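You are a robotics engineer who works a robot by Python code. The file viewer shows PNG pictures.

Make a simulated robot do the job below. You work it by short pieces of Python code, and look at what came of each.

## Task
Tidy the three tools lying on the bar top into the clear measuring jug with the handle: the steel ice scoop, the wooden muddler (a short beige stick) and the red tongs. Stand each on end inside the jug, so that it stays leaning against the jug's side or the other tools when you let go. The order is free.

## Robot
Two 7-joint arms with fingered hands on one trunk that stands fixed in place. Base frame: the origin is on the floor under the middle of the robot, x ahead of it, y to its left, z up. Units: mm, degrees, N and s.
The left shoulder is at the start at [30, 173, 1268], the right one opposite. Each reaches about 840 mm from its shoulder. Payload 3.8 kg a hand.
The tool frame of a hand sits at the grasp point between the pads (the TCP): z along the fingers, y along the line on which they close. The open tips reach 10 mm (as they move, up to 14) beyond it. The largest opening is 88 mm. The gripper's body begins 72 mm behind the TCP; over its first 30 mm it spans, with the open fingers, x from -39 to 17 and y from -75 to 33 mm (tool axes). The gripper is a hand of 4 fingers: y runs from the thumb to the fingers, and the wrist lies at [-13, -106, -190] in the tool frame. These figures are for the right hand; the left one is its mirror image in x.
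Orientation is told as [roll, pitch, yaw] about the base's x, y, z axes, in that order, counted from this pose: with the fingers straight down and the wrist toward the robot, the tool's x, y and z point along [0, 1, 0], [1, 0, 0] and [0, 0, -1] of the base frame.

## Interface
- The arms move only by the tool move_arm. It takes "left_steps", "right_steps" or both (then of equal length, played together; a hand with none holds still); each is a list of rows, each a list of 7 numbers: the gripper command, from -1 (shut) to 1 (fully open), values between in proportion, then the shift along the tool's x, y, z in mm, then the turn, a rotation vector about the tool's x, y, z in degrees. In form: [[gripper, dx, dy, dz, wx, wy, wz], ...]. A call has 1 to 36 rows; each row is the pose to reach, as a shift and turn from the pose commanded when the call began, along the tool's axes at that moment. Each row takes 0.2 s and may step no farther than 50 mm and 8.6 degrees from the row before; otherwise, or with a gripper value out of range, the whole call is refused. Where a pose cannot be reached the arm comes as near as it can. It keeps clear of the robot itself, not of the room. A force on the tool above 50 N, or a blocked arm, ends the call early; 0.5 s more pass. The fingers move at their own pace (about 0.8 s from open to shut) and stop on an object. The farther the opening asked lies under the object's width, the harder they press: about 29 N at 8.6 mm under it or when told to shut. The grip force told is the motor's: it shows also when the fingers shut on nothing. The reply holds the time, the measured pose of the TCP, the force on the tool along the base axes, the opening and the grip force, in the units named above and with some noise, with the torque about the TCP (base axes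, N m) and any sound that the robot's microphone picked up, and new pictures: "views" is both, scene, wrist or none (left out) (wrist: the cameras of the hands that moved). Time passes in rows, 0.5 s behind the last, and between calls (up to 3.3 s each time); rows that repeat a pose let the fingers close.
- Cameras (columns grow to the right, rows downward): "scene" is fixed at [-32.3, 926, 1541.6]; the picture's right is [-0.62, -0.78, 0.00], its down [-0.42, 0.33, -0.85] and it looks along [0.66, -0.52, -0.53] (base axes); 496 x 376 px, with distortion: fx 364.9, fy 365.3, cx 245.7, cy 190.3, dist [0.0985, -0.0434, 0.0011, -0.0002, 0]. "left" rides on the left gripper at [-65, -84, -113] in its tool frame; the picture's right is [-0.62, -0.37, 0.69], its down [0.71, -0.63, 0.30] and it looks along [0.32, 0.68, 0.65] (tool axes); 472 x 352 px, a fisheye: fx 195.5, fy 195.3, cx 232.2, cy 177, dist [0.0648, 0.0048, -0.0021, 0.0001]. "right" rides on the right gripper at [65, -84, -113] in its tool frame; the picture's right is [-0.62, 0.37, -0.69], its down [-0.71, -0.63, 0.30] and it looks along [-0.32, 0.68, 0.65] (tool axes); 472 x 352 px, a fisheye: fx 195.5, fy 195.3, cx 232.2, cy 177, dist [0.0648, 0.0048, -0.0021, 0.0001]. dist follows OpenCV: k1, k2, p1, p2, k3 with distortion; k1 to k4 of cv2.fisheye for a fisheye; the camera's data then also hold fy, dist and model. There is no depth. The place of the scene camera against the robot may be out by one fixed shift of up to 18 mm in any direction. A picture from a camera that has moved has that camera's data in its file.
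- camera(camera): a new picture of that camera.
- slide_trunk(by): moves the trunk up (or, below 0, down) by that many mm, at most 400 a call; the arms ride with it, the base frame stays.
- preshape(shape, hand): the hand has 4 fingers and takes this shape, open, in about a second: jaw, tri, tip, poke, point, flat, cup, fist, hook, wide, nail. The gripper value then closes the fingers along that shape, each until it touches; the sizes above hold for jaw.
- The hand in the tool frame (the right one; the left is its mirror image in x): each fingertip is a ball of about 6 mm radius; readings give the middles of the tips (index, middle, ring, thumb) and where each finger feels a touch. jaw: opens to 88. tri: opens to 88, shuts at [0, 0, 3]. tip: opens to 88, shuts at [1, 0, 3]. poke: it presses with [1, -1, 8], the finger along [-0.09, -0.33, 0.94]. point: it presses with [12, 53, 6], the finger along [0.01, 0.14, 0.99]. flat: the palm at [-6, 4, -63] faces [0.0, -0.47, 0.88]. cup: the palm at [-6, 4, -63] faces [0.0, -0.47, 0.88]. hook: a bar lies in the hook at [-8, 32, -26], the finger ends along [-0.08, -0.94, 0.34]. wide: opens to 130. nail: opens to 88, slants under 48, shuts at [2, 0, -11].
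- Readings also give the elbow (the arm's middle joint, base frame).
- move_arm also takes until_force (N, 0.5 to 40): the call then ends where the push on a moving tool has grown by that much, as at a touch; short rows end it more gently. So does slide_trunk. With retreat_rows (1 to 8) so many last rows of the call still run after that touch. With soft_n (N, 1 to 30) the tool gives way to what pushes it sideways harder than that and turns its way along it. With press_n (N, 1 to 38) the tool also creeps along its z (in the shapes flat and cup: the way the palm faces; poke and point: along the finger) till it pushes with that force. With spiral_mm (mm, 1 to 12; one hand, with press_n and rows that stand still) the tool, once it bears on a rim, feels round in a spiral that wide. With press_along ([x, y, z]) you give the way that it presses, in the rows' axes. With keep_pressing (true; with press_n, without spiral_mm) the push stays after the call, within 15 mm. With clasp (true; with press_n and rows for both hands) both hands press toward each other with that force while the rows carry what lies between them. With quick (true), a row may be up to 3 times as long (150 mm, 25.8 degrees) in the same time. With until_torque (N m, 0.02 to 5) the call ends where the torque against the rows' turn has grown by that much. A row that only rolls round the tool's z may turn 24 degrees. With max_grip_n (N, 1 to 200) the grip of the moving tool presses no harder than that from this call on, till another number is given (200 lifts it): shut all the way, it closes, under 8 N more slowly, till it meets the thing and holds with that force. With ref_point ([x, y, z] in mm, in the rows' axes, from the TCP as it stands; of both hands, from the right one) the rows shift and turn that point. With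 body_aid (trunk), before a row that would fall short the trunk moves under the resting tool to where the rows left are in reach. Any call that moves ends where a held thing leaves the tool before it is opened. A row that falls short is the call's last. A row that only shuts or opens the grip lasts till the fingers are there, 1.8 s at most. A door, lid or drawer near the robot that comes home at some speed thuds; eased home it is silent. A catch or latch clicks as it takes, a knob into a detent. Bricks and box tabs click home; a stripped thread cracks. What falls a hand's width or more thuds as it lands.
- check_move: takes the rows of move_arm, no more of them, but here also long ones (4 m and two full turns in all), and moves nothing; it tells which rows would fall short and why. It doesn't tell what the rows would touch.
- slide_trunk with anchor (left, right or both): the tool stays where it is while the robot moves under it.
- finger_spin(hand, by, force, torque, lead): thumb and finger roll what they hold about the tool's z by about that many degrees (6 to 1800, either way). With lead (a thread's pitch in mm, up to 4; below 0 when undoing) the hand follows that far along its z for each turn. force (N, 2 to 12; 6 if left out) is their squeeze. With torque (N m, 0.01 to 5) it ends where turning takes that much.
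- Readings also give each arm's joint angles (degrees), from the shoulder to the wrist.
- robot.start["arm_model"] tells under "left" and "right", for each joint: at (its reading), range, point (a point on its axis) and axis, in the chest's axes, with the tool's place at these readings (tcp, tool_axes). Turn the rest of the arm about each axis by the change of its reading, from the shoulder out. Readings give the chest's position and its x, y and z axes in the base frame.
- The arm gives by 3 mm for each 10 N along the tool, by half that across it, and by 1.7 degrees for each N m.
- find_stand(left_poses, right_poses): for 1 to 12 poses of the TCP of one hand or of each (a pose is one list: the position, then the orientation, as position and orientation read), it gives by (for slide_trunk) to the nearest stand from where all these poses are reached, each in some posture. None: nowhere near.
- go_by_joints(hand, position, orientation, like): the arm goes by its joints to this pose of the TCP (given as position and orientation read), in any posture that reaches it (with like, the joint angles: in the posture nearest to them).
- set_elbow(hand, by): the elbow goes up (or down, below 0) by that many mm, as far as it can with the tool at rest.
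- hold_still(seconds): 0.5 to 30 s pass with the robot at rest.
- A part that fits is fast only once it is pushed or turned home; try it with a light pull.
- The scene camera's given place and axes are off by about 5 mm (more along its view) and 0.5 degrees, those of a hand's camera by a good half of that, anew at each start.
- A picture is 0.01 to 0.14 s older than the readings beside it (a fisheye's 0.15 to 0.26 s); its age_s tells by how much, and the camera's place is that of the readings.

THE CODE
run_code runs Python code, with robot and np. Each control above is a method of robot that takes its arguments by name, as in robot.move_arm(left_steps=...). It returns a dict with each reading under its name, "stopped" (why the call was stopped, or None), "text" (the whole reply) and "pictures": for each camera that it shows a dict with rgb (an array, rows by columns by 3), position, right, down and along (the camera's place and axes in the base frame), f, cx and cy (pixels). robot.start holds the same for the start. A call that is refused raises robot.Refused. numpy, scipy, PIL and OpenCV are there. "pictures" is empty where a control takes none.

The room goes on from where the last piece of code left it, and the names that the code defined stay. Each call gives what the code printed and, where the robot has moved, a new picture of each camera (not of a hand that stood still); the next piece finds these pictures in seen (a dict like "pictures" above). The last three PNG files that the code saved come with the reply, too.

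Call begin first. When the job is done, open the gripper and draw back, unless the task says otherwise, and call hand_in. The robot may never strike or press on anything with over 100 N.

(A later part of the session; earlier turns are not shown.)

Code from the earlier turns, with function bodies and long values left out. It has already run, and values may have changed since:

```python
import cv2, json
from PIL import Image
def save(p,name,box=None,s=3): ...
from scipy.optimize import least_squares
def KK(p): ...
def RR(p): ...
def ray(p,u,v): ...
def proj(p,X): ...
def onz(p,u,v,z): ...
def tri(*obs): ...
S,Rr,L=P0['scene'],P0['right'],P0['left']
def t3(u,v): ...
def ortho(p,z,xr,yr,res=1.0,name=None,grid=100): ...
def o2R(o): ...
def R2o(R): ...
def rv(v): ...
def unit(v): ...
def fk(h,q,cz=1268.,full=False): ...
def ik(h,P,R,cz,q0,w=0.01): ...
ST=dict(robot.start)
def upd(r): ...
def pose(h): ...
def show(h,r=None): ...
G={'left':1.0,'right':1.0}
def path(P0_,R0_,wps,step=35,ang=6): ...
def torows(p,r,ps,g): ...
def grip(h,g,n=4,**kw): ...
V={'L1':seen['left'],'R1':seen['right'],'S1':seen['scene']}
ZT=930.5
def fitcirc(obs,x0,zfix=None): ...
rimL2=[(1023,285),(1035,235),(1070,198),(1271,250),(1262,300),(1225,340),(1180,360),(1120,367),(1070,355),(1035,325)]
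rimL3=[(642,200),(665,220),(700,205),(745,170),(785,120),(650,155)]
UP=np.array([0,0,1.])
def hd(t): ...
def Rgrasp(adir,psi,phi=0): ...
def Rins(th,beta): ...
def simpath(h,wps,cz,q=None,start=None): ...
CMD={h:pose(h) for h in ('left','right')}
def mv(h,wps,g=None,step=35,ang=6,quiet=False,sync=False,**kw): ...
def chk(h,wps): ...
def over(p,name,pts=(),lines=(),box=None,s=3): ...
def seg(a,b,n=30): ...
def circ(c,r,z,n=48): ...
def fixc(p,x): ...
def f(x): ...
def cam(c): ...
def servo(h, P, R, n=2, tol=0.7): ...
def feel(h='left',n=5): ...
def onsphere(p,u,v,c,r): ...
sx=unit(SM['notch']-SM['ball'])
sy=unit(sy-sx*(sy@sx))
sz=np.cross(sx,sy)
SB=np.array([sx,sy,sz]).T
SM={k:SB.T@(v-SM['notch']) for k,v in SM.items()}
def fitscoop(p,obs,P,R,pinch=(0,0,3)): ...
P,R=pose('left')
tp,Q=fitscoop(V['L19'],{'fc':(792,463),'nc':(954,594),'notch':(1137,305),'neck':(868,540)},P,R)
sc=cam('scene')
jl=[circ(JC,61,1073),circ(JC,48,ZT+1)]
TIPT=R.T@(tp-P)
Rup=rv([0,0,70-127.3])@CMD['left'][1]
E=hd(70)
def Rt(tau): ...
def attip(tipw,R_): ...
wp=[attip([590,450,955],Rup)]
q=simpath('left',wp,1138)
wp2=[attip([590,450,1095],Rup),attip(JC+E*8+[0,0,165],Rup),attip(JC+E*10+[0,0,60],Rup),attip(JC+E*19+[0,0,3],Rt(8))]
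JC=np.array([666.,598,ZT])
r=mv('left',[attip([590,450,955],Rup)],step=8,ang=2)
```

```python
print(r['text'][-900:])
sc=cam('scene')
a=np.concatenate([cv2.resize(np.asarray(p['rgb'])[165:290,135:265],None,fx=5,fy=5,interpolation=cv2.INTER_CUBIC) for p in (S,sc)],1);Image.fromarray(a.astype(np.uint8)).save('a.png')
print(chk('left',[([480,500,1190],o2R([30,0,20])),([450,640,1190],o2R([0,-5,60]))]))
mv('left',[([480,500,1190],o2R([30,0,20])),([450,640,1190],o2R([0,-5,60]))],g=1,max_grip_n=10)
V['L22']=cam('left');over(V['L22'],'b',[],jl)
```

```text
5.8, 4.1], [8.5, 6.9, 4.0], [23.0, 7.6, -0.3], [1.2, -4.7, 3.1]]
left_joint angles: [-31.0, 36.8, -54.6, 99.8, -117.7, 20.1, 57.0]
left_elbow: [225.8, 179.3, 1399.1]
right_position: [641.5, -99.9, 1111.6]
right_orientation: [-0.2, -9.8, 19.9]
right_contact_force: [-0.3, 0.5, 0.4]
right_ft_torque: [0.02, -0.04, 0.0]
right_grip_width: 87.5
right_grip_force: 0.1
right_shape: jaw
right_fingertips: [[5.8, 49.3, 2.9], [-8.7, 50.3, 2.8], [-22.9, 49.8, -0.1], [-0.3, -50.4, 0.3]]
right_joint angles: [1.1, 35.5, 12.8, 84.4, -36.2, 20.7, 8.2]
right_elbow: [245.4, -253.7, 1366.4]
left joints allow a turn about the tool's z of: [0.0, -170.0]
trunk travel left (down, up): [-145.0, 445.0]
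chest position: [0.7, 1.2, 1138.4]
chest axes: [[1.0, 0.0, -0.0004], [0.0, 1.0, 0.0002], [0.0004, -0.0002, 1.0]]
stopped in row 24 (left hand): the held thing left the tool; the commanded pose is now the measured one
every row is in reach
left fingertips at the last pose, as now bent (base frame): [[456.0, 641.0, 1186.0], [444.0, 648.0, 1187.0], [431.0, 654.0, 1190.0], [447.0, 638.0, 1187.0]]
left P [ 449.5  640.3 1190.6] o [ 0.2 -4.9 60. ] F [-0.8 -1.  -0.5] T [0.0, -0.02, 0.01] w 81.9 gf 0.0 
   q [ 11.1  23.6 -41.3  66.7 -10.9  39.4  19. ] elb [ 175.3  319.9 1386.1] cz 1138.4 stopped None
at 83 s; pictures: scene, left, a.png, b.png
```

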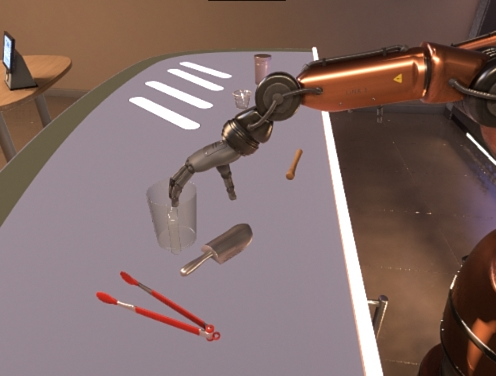

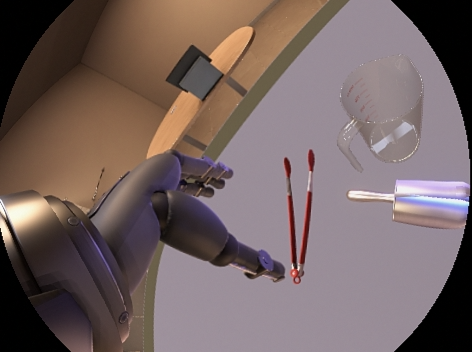

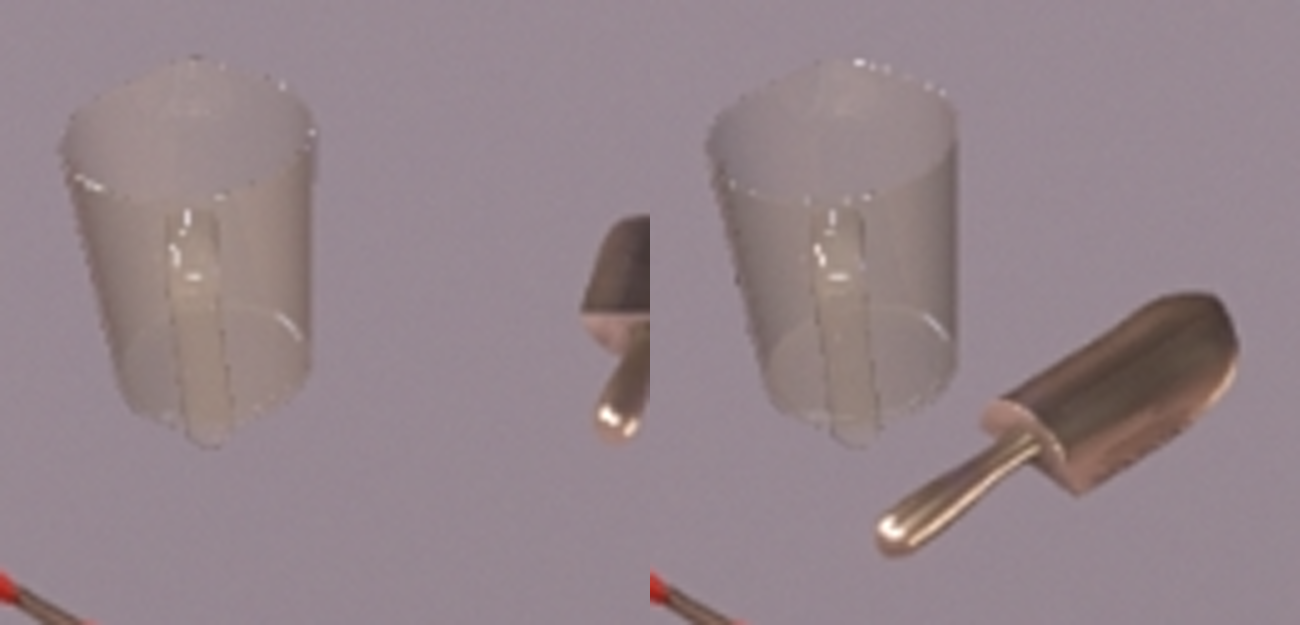

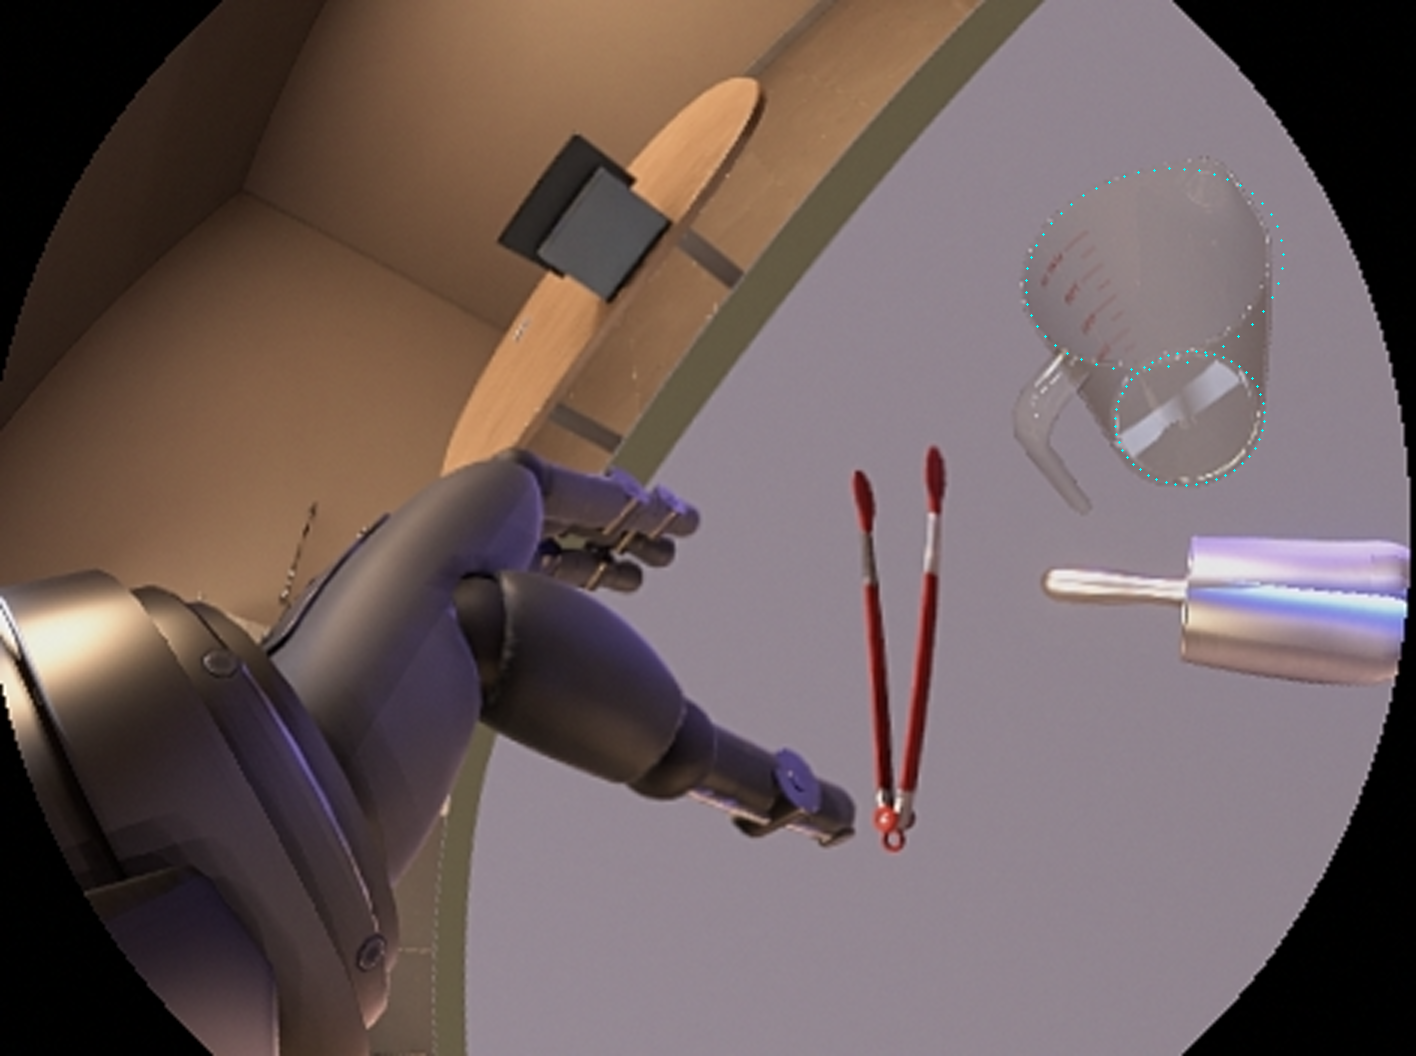

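```python
print('ball',tri((V['L22'],*t3(1056,585)),(sc,*t3(0,0)) if False else (sc,135+(897-650)/5-.4,165+533/5-.4),(V['L21'],*t3(1207,682))))
print('ball',tri((V['L22'],*t3(1056,585)),(V['L21'],*t3(1207,682))))
ortho(V['L22'],945,(450,750),(380,720),0.4,'a',grid=50);
# show the hand side-on to the scene camera
cpos=np.array(S['position']);Pv=np.array([290.,690,1330]);xv=unit(Pv-cpos)
zv=unit(np.cross(xv,UP)*-1*0.6-UP*0.8);zv=unit(zv-xv*(zv@xv))
for sgn in (1,-1):
    Rv=np.array([sgn*xv,np.cross(zv,sgn*xv),zv]).T
    print(R2o(Rv),Pv+Rv@[13,-106,-190]);simpath('left',[(Pv,Rv)],1138)
```

```text
ball (array([542.1, 655.8, 935.4]), array([0.5, 3.5, 3.8]))
ball (array([543. , 655.1, 938. ]), array([1.9, 1.9]))
[ -33.5   32.  -145.6] [ 363.4  600.  1514.4]
[ 290.  690. 1330.] [ -33.5   32.  -145.6] q [  29.    41.3 -102.    13.1   40.2  111.5  158.4] err 24.8 elb [ 194.2  380.9 1325.6] wr [ 346.1  572.6 1498.7] 624
[ 33.5 -32.   34.4] [ 196.7  511.9 1414.2]
[ 290.  690. 1330.] [ 33.5 -32.   34.4] q [ -3.6 -14.2 -44.2  96.1 -99.1  22.   49.4] err 0.0 elb [ -23.1  309.  1428.1] wr [ 197.   511.9 1414. ] 468
at 83 s; pictures: a.png
```

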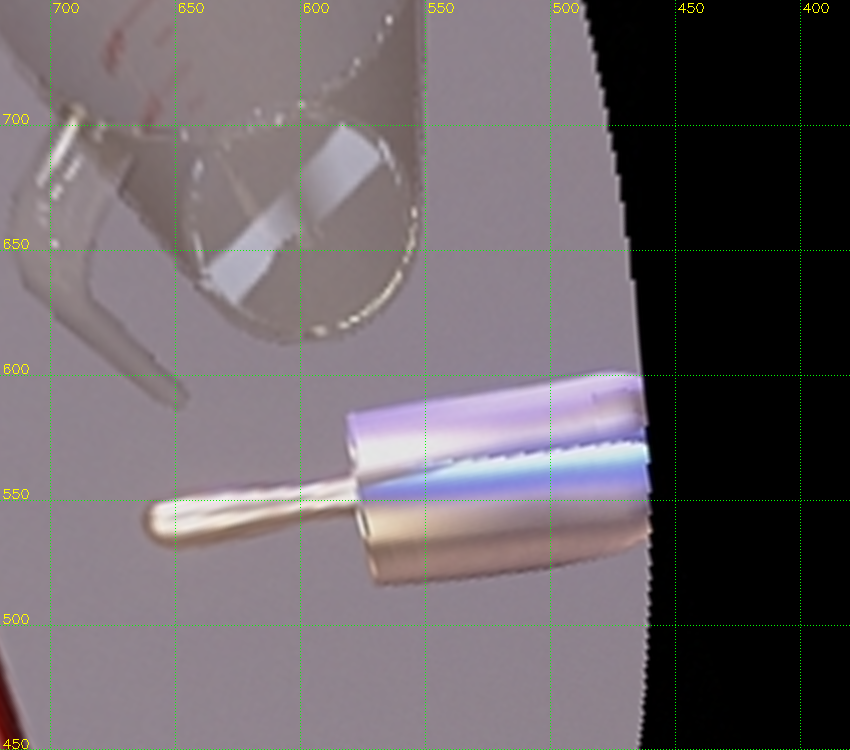

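```python
Pv=cpos+xv*370;Rv=o2R([33.5,-32,34.4]);print(Pv,chk('left',[(Pv,Rv)]))
mv('left',[(Pv,Rv)])
def toolview(p,P,R,x=0,yr=(-90,110),zr=(-140,30),res=0.4):
    ys=np.arange(yr[1],yr[0],-res);zs=np.arange(zr[0],zr[1],res);Z,Y=np.meshgrid(zs,ys,indexing='ij')
    pts=P+np.stack([np.full(Y.size,x),Y.ravel(),Z.ravel()],1)@R.T
    uv=proj(p,pts).reshape(Y.shape+(2,)).astype(np.float32)
    im=np.ascontiguousarray(cv2.remap(np.asarray(p['rgb']).astype(np.uint8),uv[...,0],uv[...,1],cv2.INTER_CUBIC))
    im=(255*(im/255.)**0.7).astype(np.uint8)
    for z in range(-140,30,20): im[int((z-zr[0])/res),::4]=(0,255,0);cv2.putText(im,str(z),(2,int((z-zr[0])/res)+12),0,.4,(255,255,0),1)
    for y in range(-80,110,20): im[::4,int((yr[1]-y)/res)]=(0,255,0);cv2.putText(im,str(y),(int((yr[1]-y)/res)+2,len(im)-4),0,.4,(255,255,0),1)
    return im
ims=[]
for shp,gs in (('jaw',(-0.5,-1)),('hook',(1,0,-0.5,-1))):
    upd(robot.preshape(shape=shp,hand='left'))
    for g in gs:
        G['left']=g;r=upd(robot.move_arm(left_steps=[[g,0,0,0,0,0,0]]*5));print(shp,g,r['left_grip_width'],r['left_fingertips'])
        ims.append(toolview(cam('scene'),*pose('left'),x=10))
Image.fromarray(np.vstack([np.hstack(ims[:3]),np.hstack(ims[3:])])).save('a.png')
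```

```text
[ 231.5  732.8 1368.4] every row is in reach
left fingertips at the last pose, as now bent (base frame): [[269.0, 755.0, 1391.0], [259.0, 763.0, 1397.0], [249.0, 769.0, 1405.0], [196.0, 709.0, 1341.0]]
left P [ 229.9  732.5 1368.2] o [ 33.1 -31.7  34.6] F [ 0.2 -0.1  1.1] T [-0.03, -0.02, -0.02] w 81.9 gf 0.0 
   q [ -4.3 -16.5 -51.3  85.  -61.4  17.5   7.9] elb [ -35.   311.3 1425.9] cz 1138.4 stopped None
jaw -0.5 21.8 [[-5.2, 16.5, 3.0], [8.4, 16.5, 2.9], [22.9, 17.7, -0.1], [0.2, -17.2, 3.3]]
jaw -1 0.0 [[-3.8, 4.5, 3.7], [9.0, 2.2, 2.9], [22.6, 1.8, -0.2], [0.9, -1.8, 2.2]]
hook 1 39.8 [[-6.9, 28.9, -14.3], [8.5, 31.2, -8.5], [24.5, 27.6, -12.5], [-41.6, 41.6, -35.4]]
hook 0 20.2 [[-5.7, 10.5, -27.8], [8.8, 11.5, -23.1], [23.2, 6.7, -28.2], [-41.7, 40.1, -34.3]]
hook -0.5 10.0 [[-5.8, 5.3, -35.8], [7.7, 5.2, -33.1], [22.7, 1.1, -38.2], [-41.1, 39.8, -34.2]]
hook -1 0.3 [[-6.1, 3.4, -47.3], [9.1, 3.9, -44.1], [22.8, 2.2, -46.6], [-33.9, 44.3, -35.8]]
at 104 s; pictures: scene, left, a.png
```

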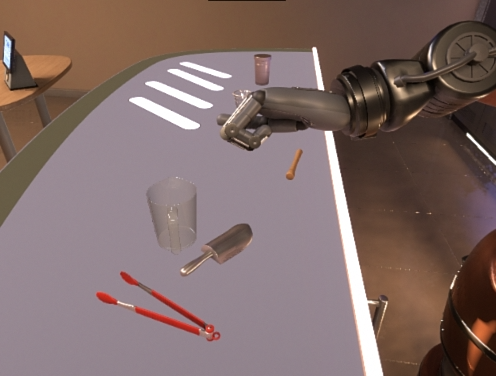

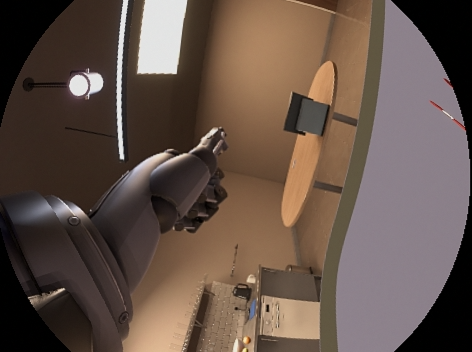

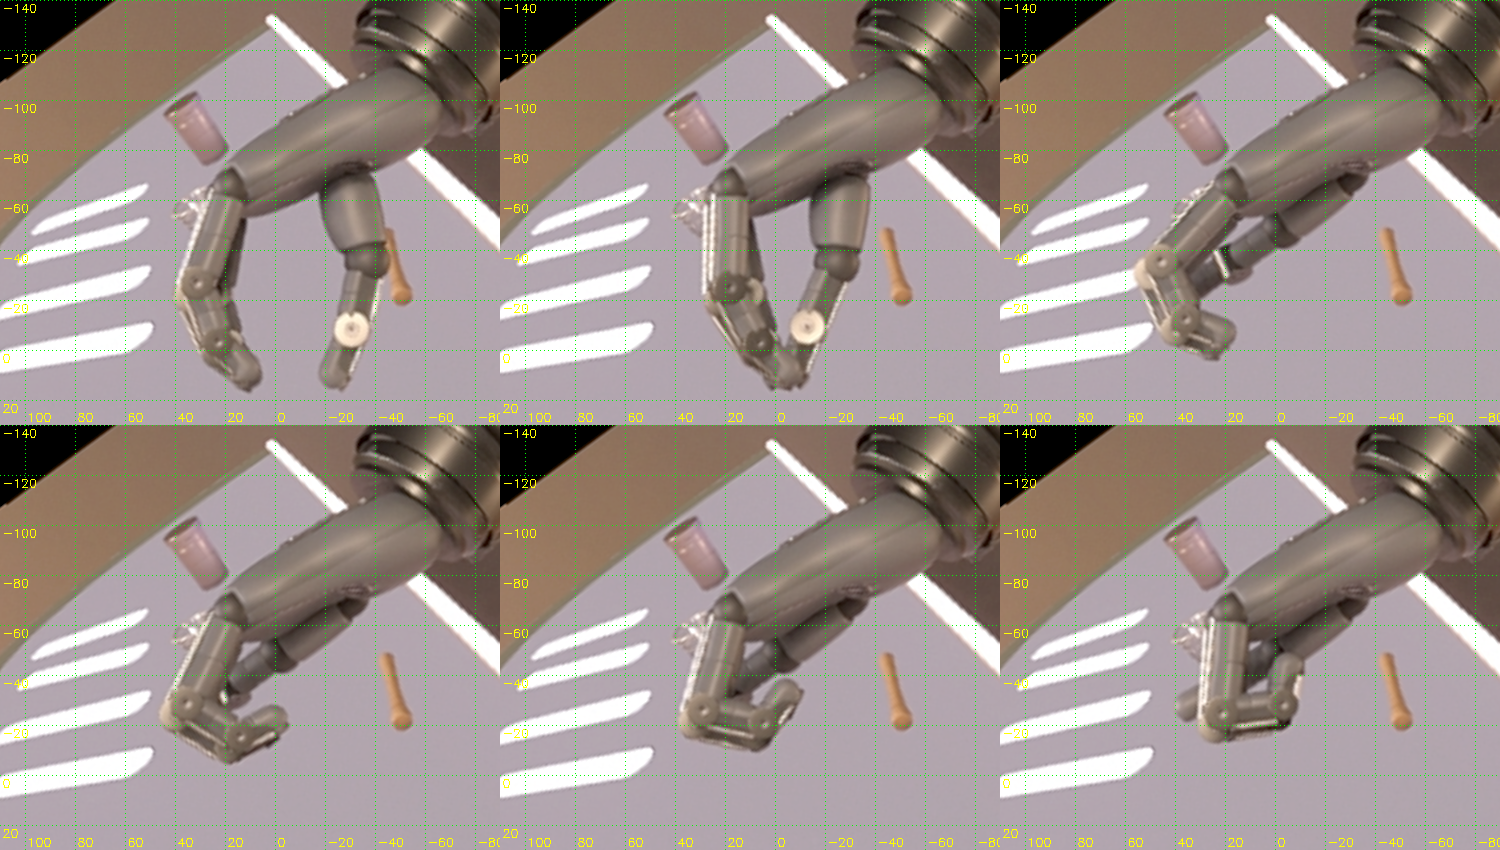

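```python
upd(robot.preshape(shape='jaw',hand='left'));G['left']=1
Rg=Rgrasp(-83,0)
wp=[([400,600,1230],o2R([10,-10,20])),([530,470,1130],Rg),([555,470,1020],Rg)]
print(chk('left',wp))
mv('left',wp)
V['L23']=cam('left');save(V['L23'],'a')
ortho(V['L23'],945,(480,700),(400,680),0.4,'b',grid=50);
```

```text
every row is in reach
left fingertips at the last pose, as now bent (base frame): [[602.0, 470.0, 1017.0], [602.0, 484.0, 1017.0], [602.0, 498.0, 1020.0], [505.0, 462.0, 1019.0]]
left P [ 553.7  469.  1020. ] o [0.2 0.  7.2] F [-0.2 -0.1 -0.7] T [-0.02, 0.0, 0.0] w 80.9 gf 0.0 
   q [-113.9  -45.  -120.2   81.4  -67.7   38.8   12.7] elb [ 156.9  439.5 1269.7] cz 1138.3 stopped None
at 111 s; pictures: scene, left, a.png, b.png
```

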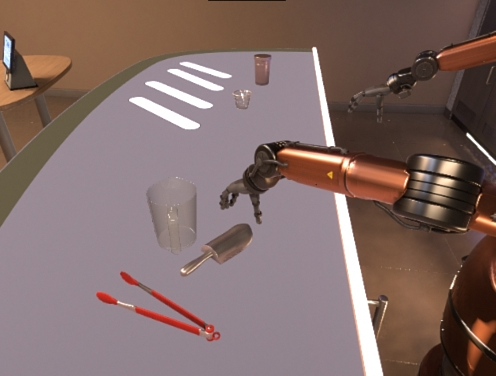

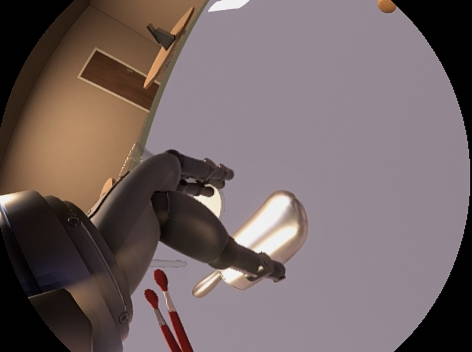

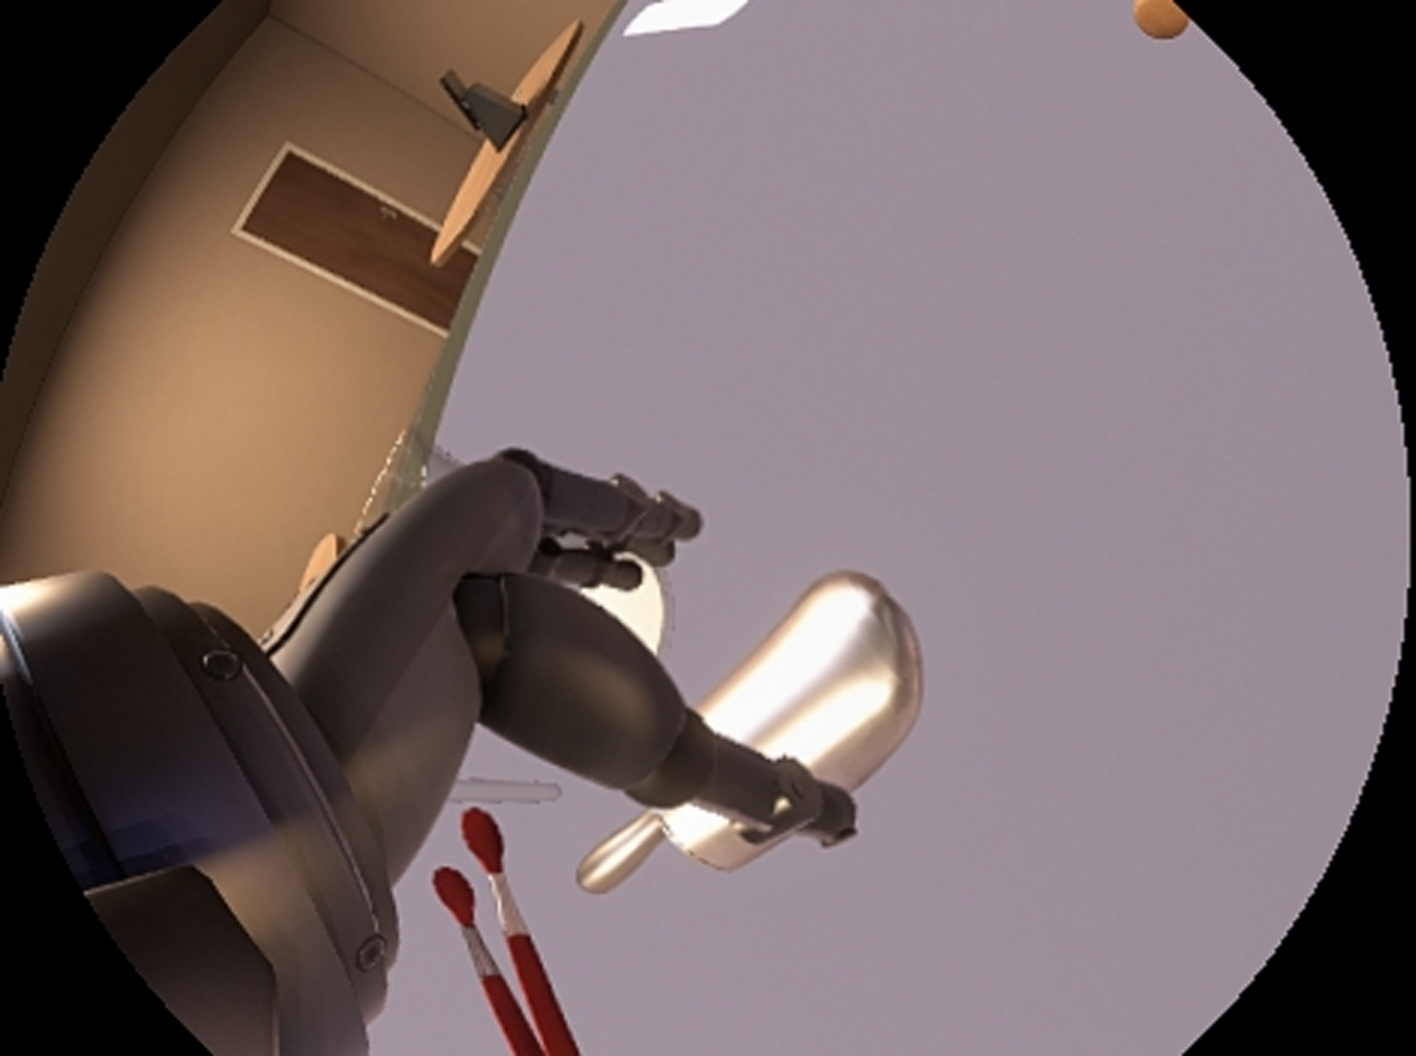

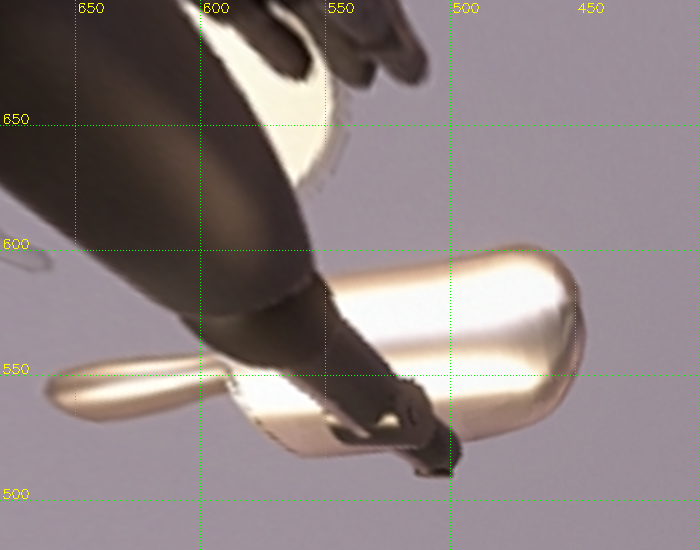

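```python
mv('left',[([520,440,1100],Rg),([430,330,1230],o2R([0,0,7]))])
q,e=ik('left',np.array([430,330,1230.]),o2R([0,0,7]),1138,[30,10,0,100,-25,30,10]);print(q,e)
r=upd(robot.go_by_joints(hand='left',position=[430,330,1230],orientation=[0,0,7],like=q.tolist()));show('left')
CMD['left']=(np.array([430,330,1230.]),o2R([0,0,7]))
mv('left',[([540,460,1090],Rg),([560,485,1000],Rg)],max_grip_n=200)
save(cam('left'),'a')
```

```text
left P [ 429.   327.5 1230.5] o [0.2 0.  7.2] F [ 0.4  0.4 -0.7] T [0.0, 0.03, -0.03] w 80.9 gf 0.0 
   q [-62.8 -16.3 -57.8 105.1 -46.3  51.7  21. ] elb [  26.5  356.2 1406.2] cz 1138.3 stopped None
[ 19.2  -6.7   8.5 104.6 -18.6  41.8  -0.8] 0.000996702322052464
left P [ 429.6  329.9 1229.6] o [ 0.3 -0.1  7.2] F [ 0.2 -0.7  0.1] T [0.01, -0.03, -0.03] w 80.9 gf 0.1 
   q [ 15.1  -6.8   5.  104.9 -20.1  41.7   0.5] elb [  27.4  280.9 1444. ] cz 1138.6 stopped None
left P [ 560.9  485.1 1000.6] o [ 0.3 -0.1  7.2] F [-0.6 -0.2  0.3] T [-0.02, 0.03, 0.02] w 80.9 gf 0.0 
   q [ 36.7  35.7   6.1  77.9  -3.7  22.9 -30. ] elb [ 205.9  375.5 1320.6] cz 1137.9 stopped None
at 122 s; pictures: scene, left, a.png
```

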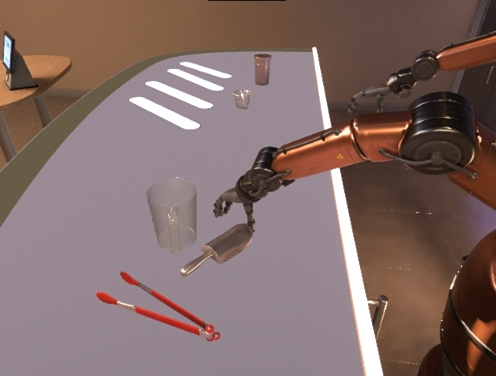

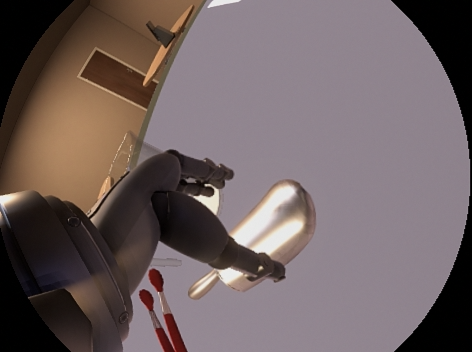

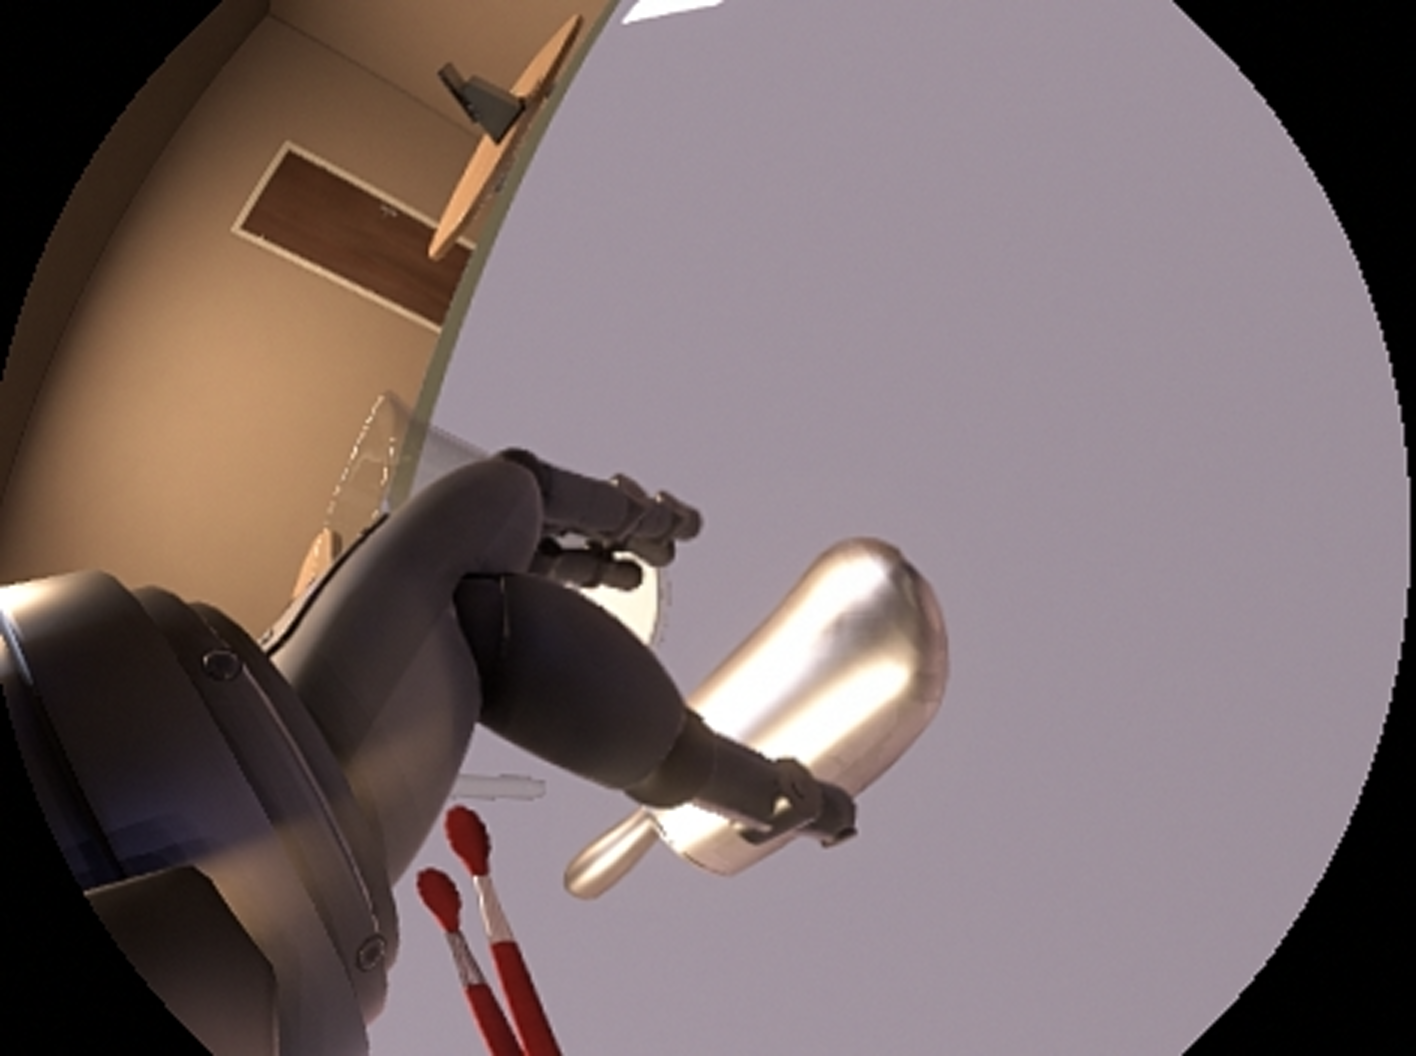

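```python
r=mv('left',[([559.5,490,944],Rg)],step=5,until_force=3)
if not r['stopped']:
    mv('left',[([558,503,944],Rg)],step=5,until_force=3)
    r=grip('left',-1,5,max_grip_n=4);print(ST['left_fingertips'])
save(cam('left'),'a')
```

```text
left P [559.7 488.4 944.3] o [0.2 0.  7.1] F [ 0.2 -0.4  0. ] T [0.0, 0.0, -0.02] w 80.9 gf 0.0 
   q [ 39.8  41.5   7.7  78.2  -3.6  17.  -32.7] elb [ 215.8  389.7 1291.8] cz 1137.9 stopped None
left P [557.6 502.5 944.7] o [0.2 0.  7.1] F [1.3 0.8 0.2] T [-0.02, -0.04, 0.0] w 80.9 gf 0.1 
   q [ 41.8  42.2   9.2  75.7  -3.4  18.9 -34.4] elb [ 214.   394.4 1283.7] cz 1137.9 stopped None
left P [557.8 502.1 945.1] o [0.3 0.  7.1] F [0.8 0.3 1.1] T [-0.02, 0.01, 0.03] w 72.3 gf 4.1 
   q [ 41.8  42.2   9.1  75.7  -3.4  18.9 -34.4] elb [ 214.   394.4 1283.7] cz 1137.9 stopped None
   left_touch [None, [8.7, 35.7, 5.2], [22.7, 34.3, 2.3], [-0.3, -34.8, 5.2]]
[[-4.3, 42.8, 3.5], [8.6, 40.0, 3.3], [23.2, 38.7, -0.2], [0.2, -39.1, 3.5]]
at 131 s; pictures: scene, left, a.png
```

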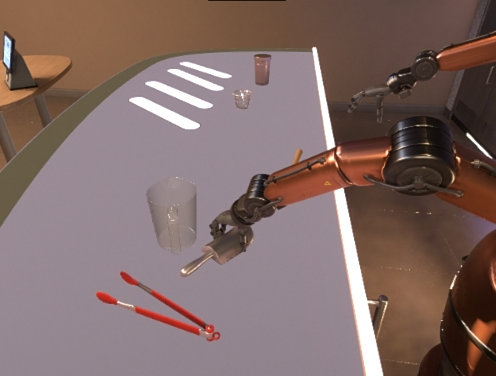

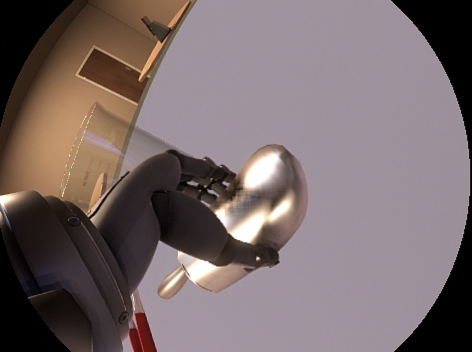

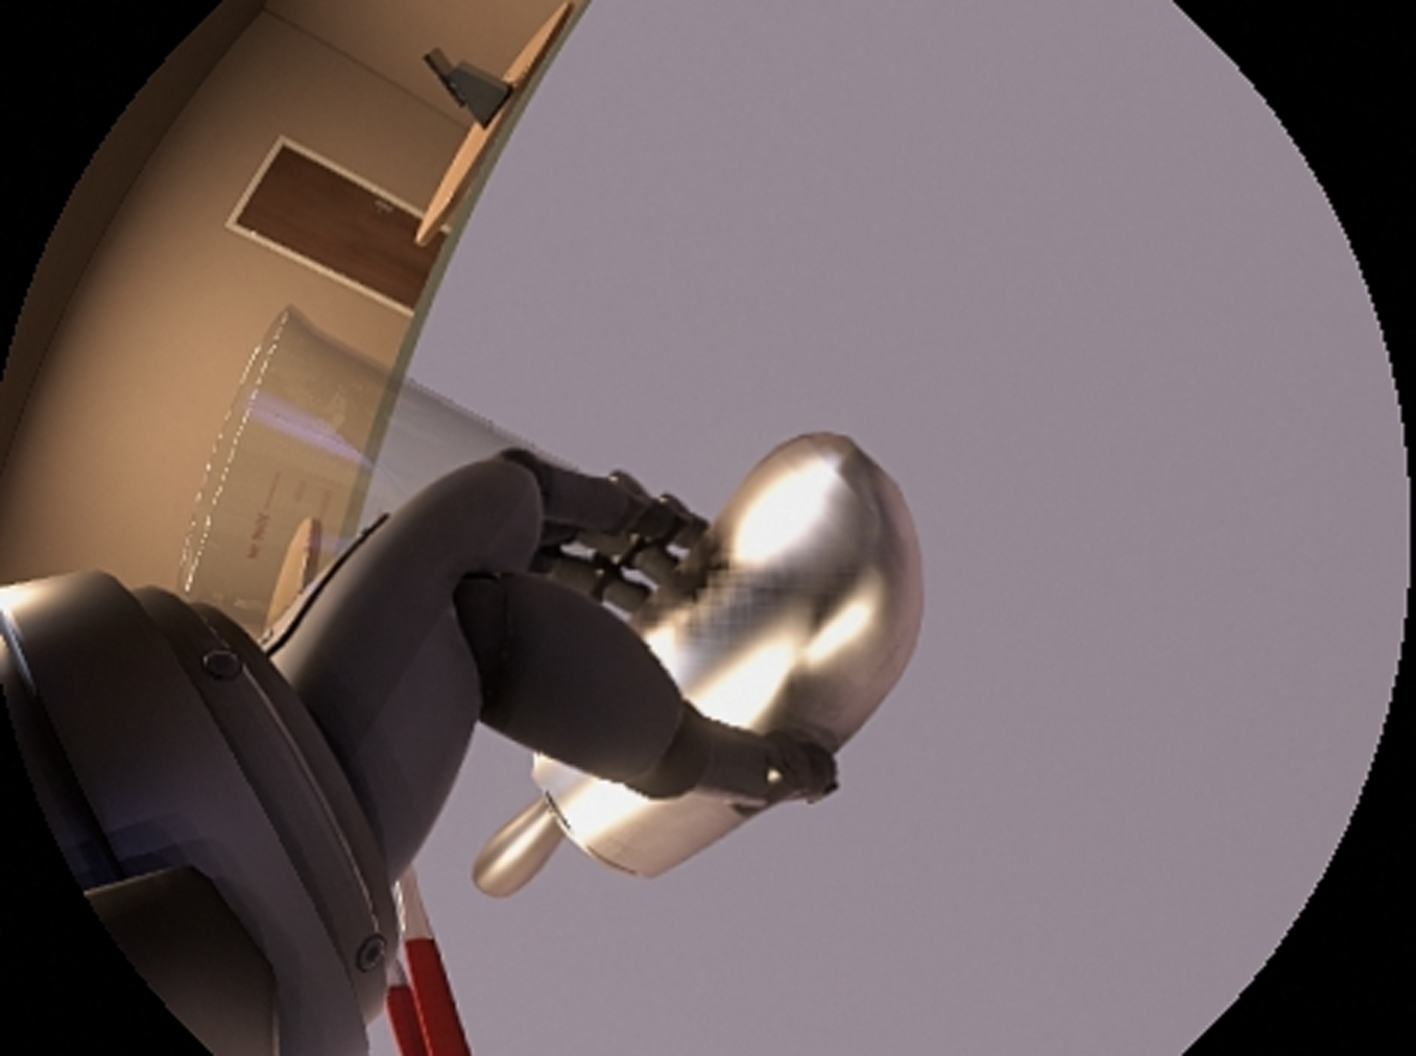

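```python
r=mv('left',[([505,465,943.5],Rg)],step=4)
grip('left',1,4,max_grip_n=200)
mv('left',[([505,465,1020],Rg)],quiet=True)
mv('left',[([490,600,1030],Rg)],g=0.2);V['L24']=cam('left');save(V['L24'],'a')
mv('left',[([430,640,1010],o2R([0,0,10]))],g=0.2);V['L25']=cam('left');save(V['L25'],'b')
ortho(V['L24'],945,(420,600),(380,680),0.4,'c',grid=50);
```

```text
left P [506.1 464.6 942.8] o [ 0.3 -0.1  7.1] F [0.2 1.1 2.4] T [0.02, 0.01, -0.02] w 70.5 gf 3.7 
   q [ 44.1  32.8  10.4  95.8  -2.9   8.2 -34.6] elb [ 180.4  390.2 1324.7] cz 1137.9 stopped None
   left_touch [[-4.6, 36.7, 5.8], [8.6, 35.9, 4.8], [22.8, 33.9, 2.1], [0.3, -34.1, 5.0]]
left P [505.9 464.6 942.9] o [ 0.2 -0.1  7.2] F [-0.2 -0.1  0.4] T [-0.01, 0.0, -0.02] w 82.6 gf 0.0 
   q [ 44.2  33.   10.4  95.8  -2.9   8.2 -34.6] elb [ 180.4  390.2 1324.7] cz 1137.9 stopped None
left P [ 489.6  599.2 1031.8] o [0.1 0.  7. ] F [-0.5  0.3 -0.8] T [0.0, -0.01, 0.0] w 46.2 gf 0.0 
   q [ 55.7  35.4  16.4  66.2   2.5  37.3 -47.1] elb [ 158.9  418.2 1308.9] cz 1137.9 stopped None
left P [ 431.1  639.4 1010.6] o [0.1 0.  9.8] F [ 0.  -0.5  0.5] T [0.04, 0.0, -0.02] w 54.1 gf 0.1 
   q [ 66.   34.5  19.7  69.7   6.9  35.6 -54.9] elb [ 125.6  435.4 1304.3] cz 1137.9 stopped None
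at 140 s; pictures: scene, left, a.png, b.png, c.png
```

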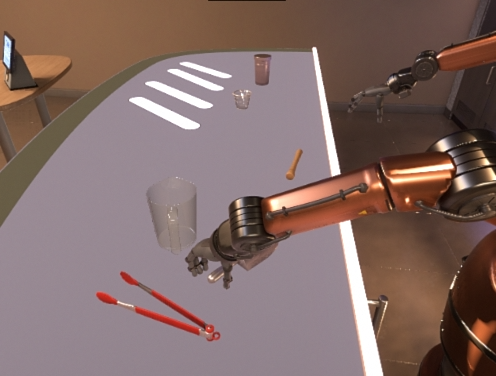

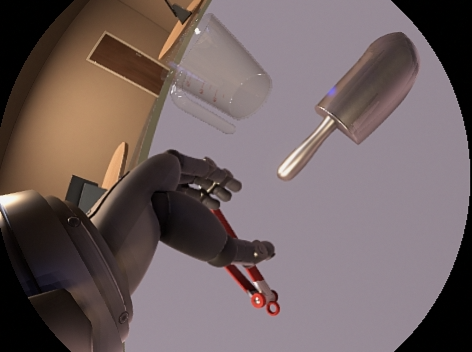

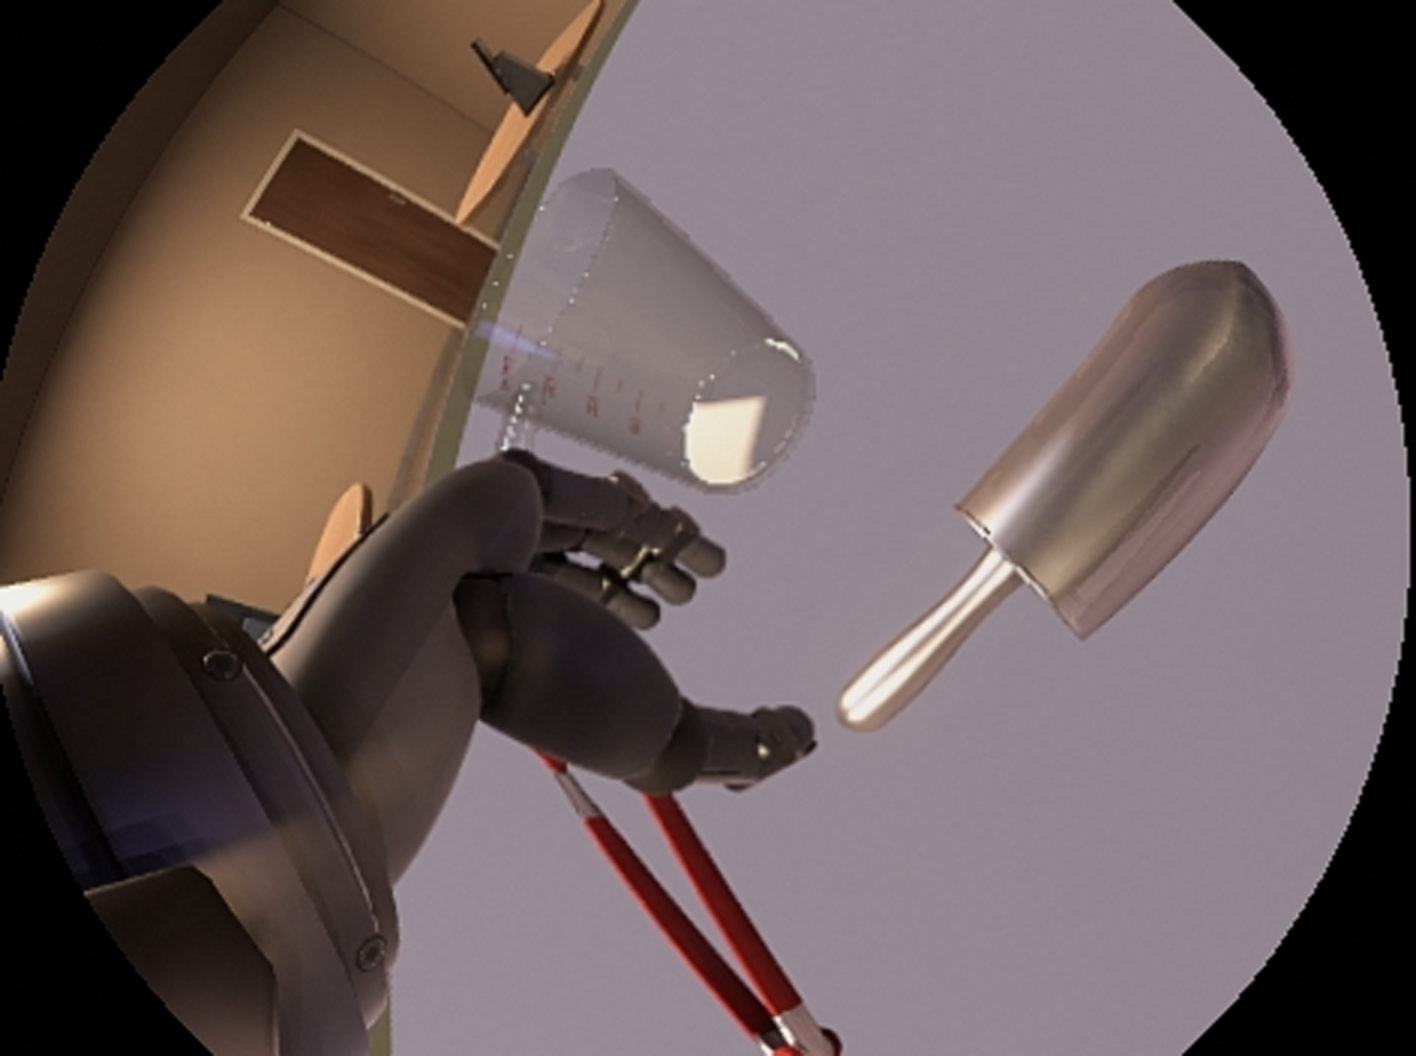

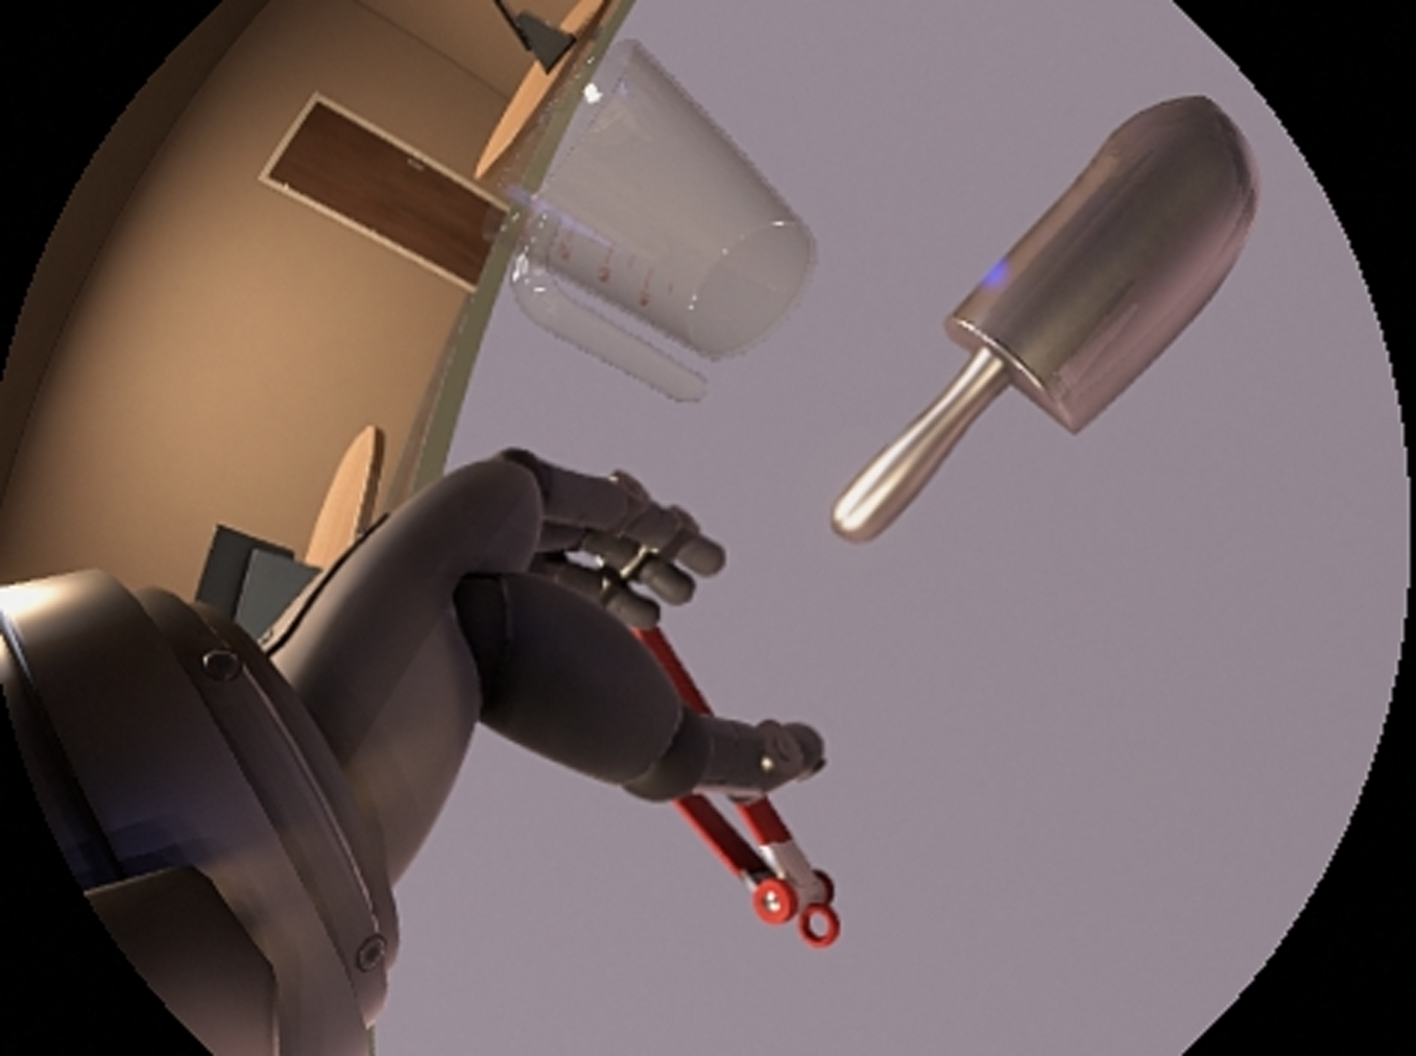

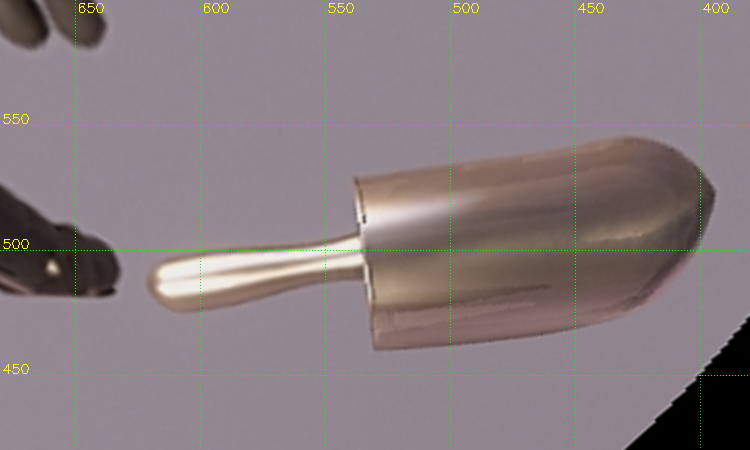

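```python
print('ball',tri((V['L24'],*t3(864,705)),(V['L25'],*t3(858,515))))
print('corner',tri((V['L24'],*t3(1085,639)),(V['L25'],*t3(1076,433))))
print('tip',tri((V['L24'],*t3(1240,262)),(V['L25'],*t3(1204,97))))
print('neck',tri((V['L24'],*t3(1008,560)),(V['L25'],*t3(995,364))))
Rg=Rgrasp(-82.5,6);PG=np.array([489.5,584,940.])
mv('left',[(PG+[0,0,65],Rg),(PG+[0,0,22],Rg)],g=0.0)
r=mv('left',[(PG+[0,0,-4],Rg)],step=2.5,until_force=2.5)
V['L26']=cam('left');save(V['L26'],'a')
```

```text
ball (array([489.8, 614.1, 935.1]), array([1.2, 1.2]))
corner (array([464. , 530.7, 927.6]), array([0.9, 0.9]))
tip (array([517.7, 402.5, 956.8]), array([0.6, 0.6]))
neck (array([501.7, 536.2, 938.3]), array([1.3, 1.3]))
left P [490.4 582.1 964.2] o [-6.1  0.1  7.6] F [0.5 0.3 0.3] T [0.0, 0.0, 0.0] w 43.2 gf 0.0 
   q [ 59.5  41.4  19.5  68.8   6.8  33.1 -50.8] elb [ 161.3  435.6 1276.2] cz 1137.9 stopped None
left P [490.7 583.6 940.8] o [-6.   0.   7.7] F [-0.2 -0.5  2. ] T [0.02, 0.0, -0.02] w 44.5 gf 0.1 
   q [ 60.   44.2  19.8  68.1   6.9  31.4 -52.1] elb [ 167.6  439.7 1262. ] cz 1137.9 stopped stopped in row 11 (left hand): the force on the tool changed by as much as was asked; the commanded pose now lies on the row's line, as far along as the tool got
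   left_touch [None, [12.7, 27.3, 9.9], None, None]
at 144 s; pictures: scene, left, a.png
```

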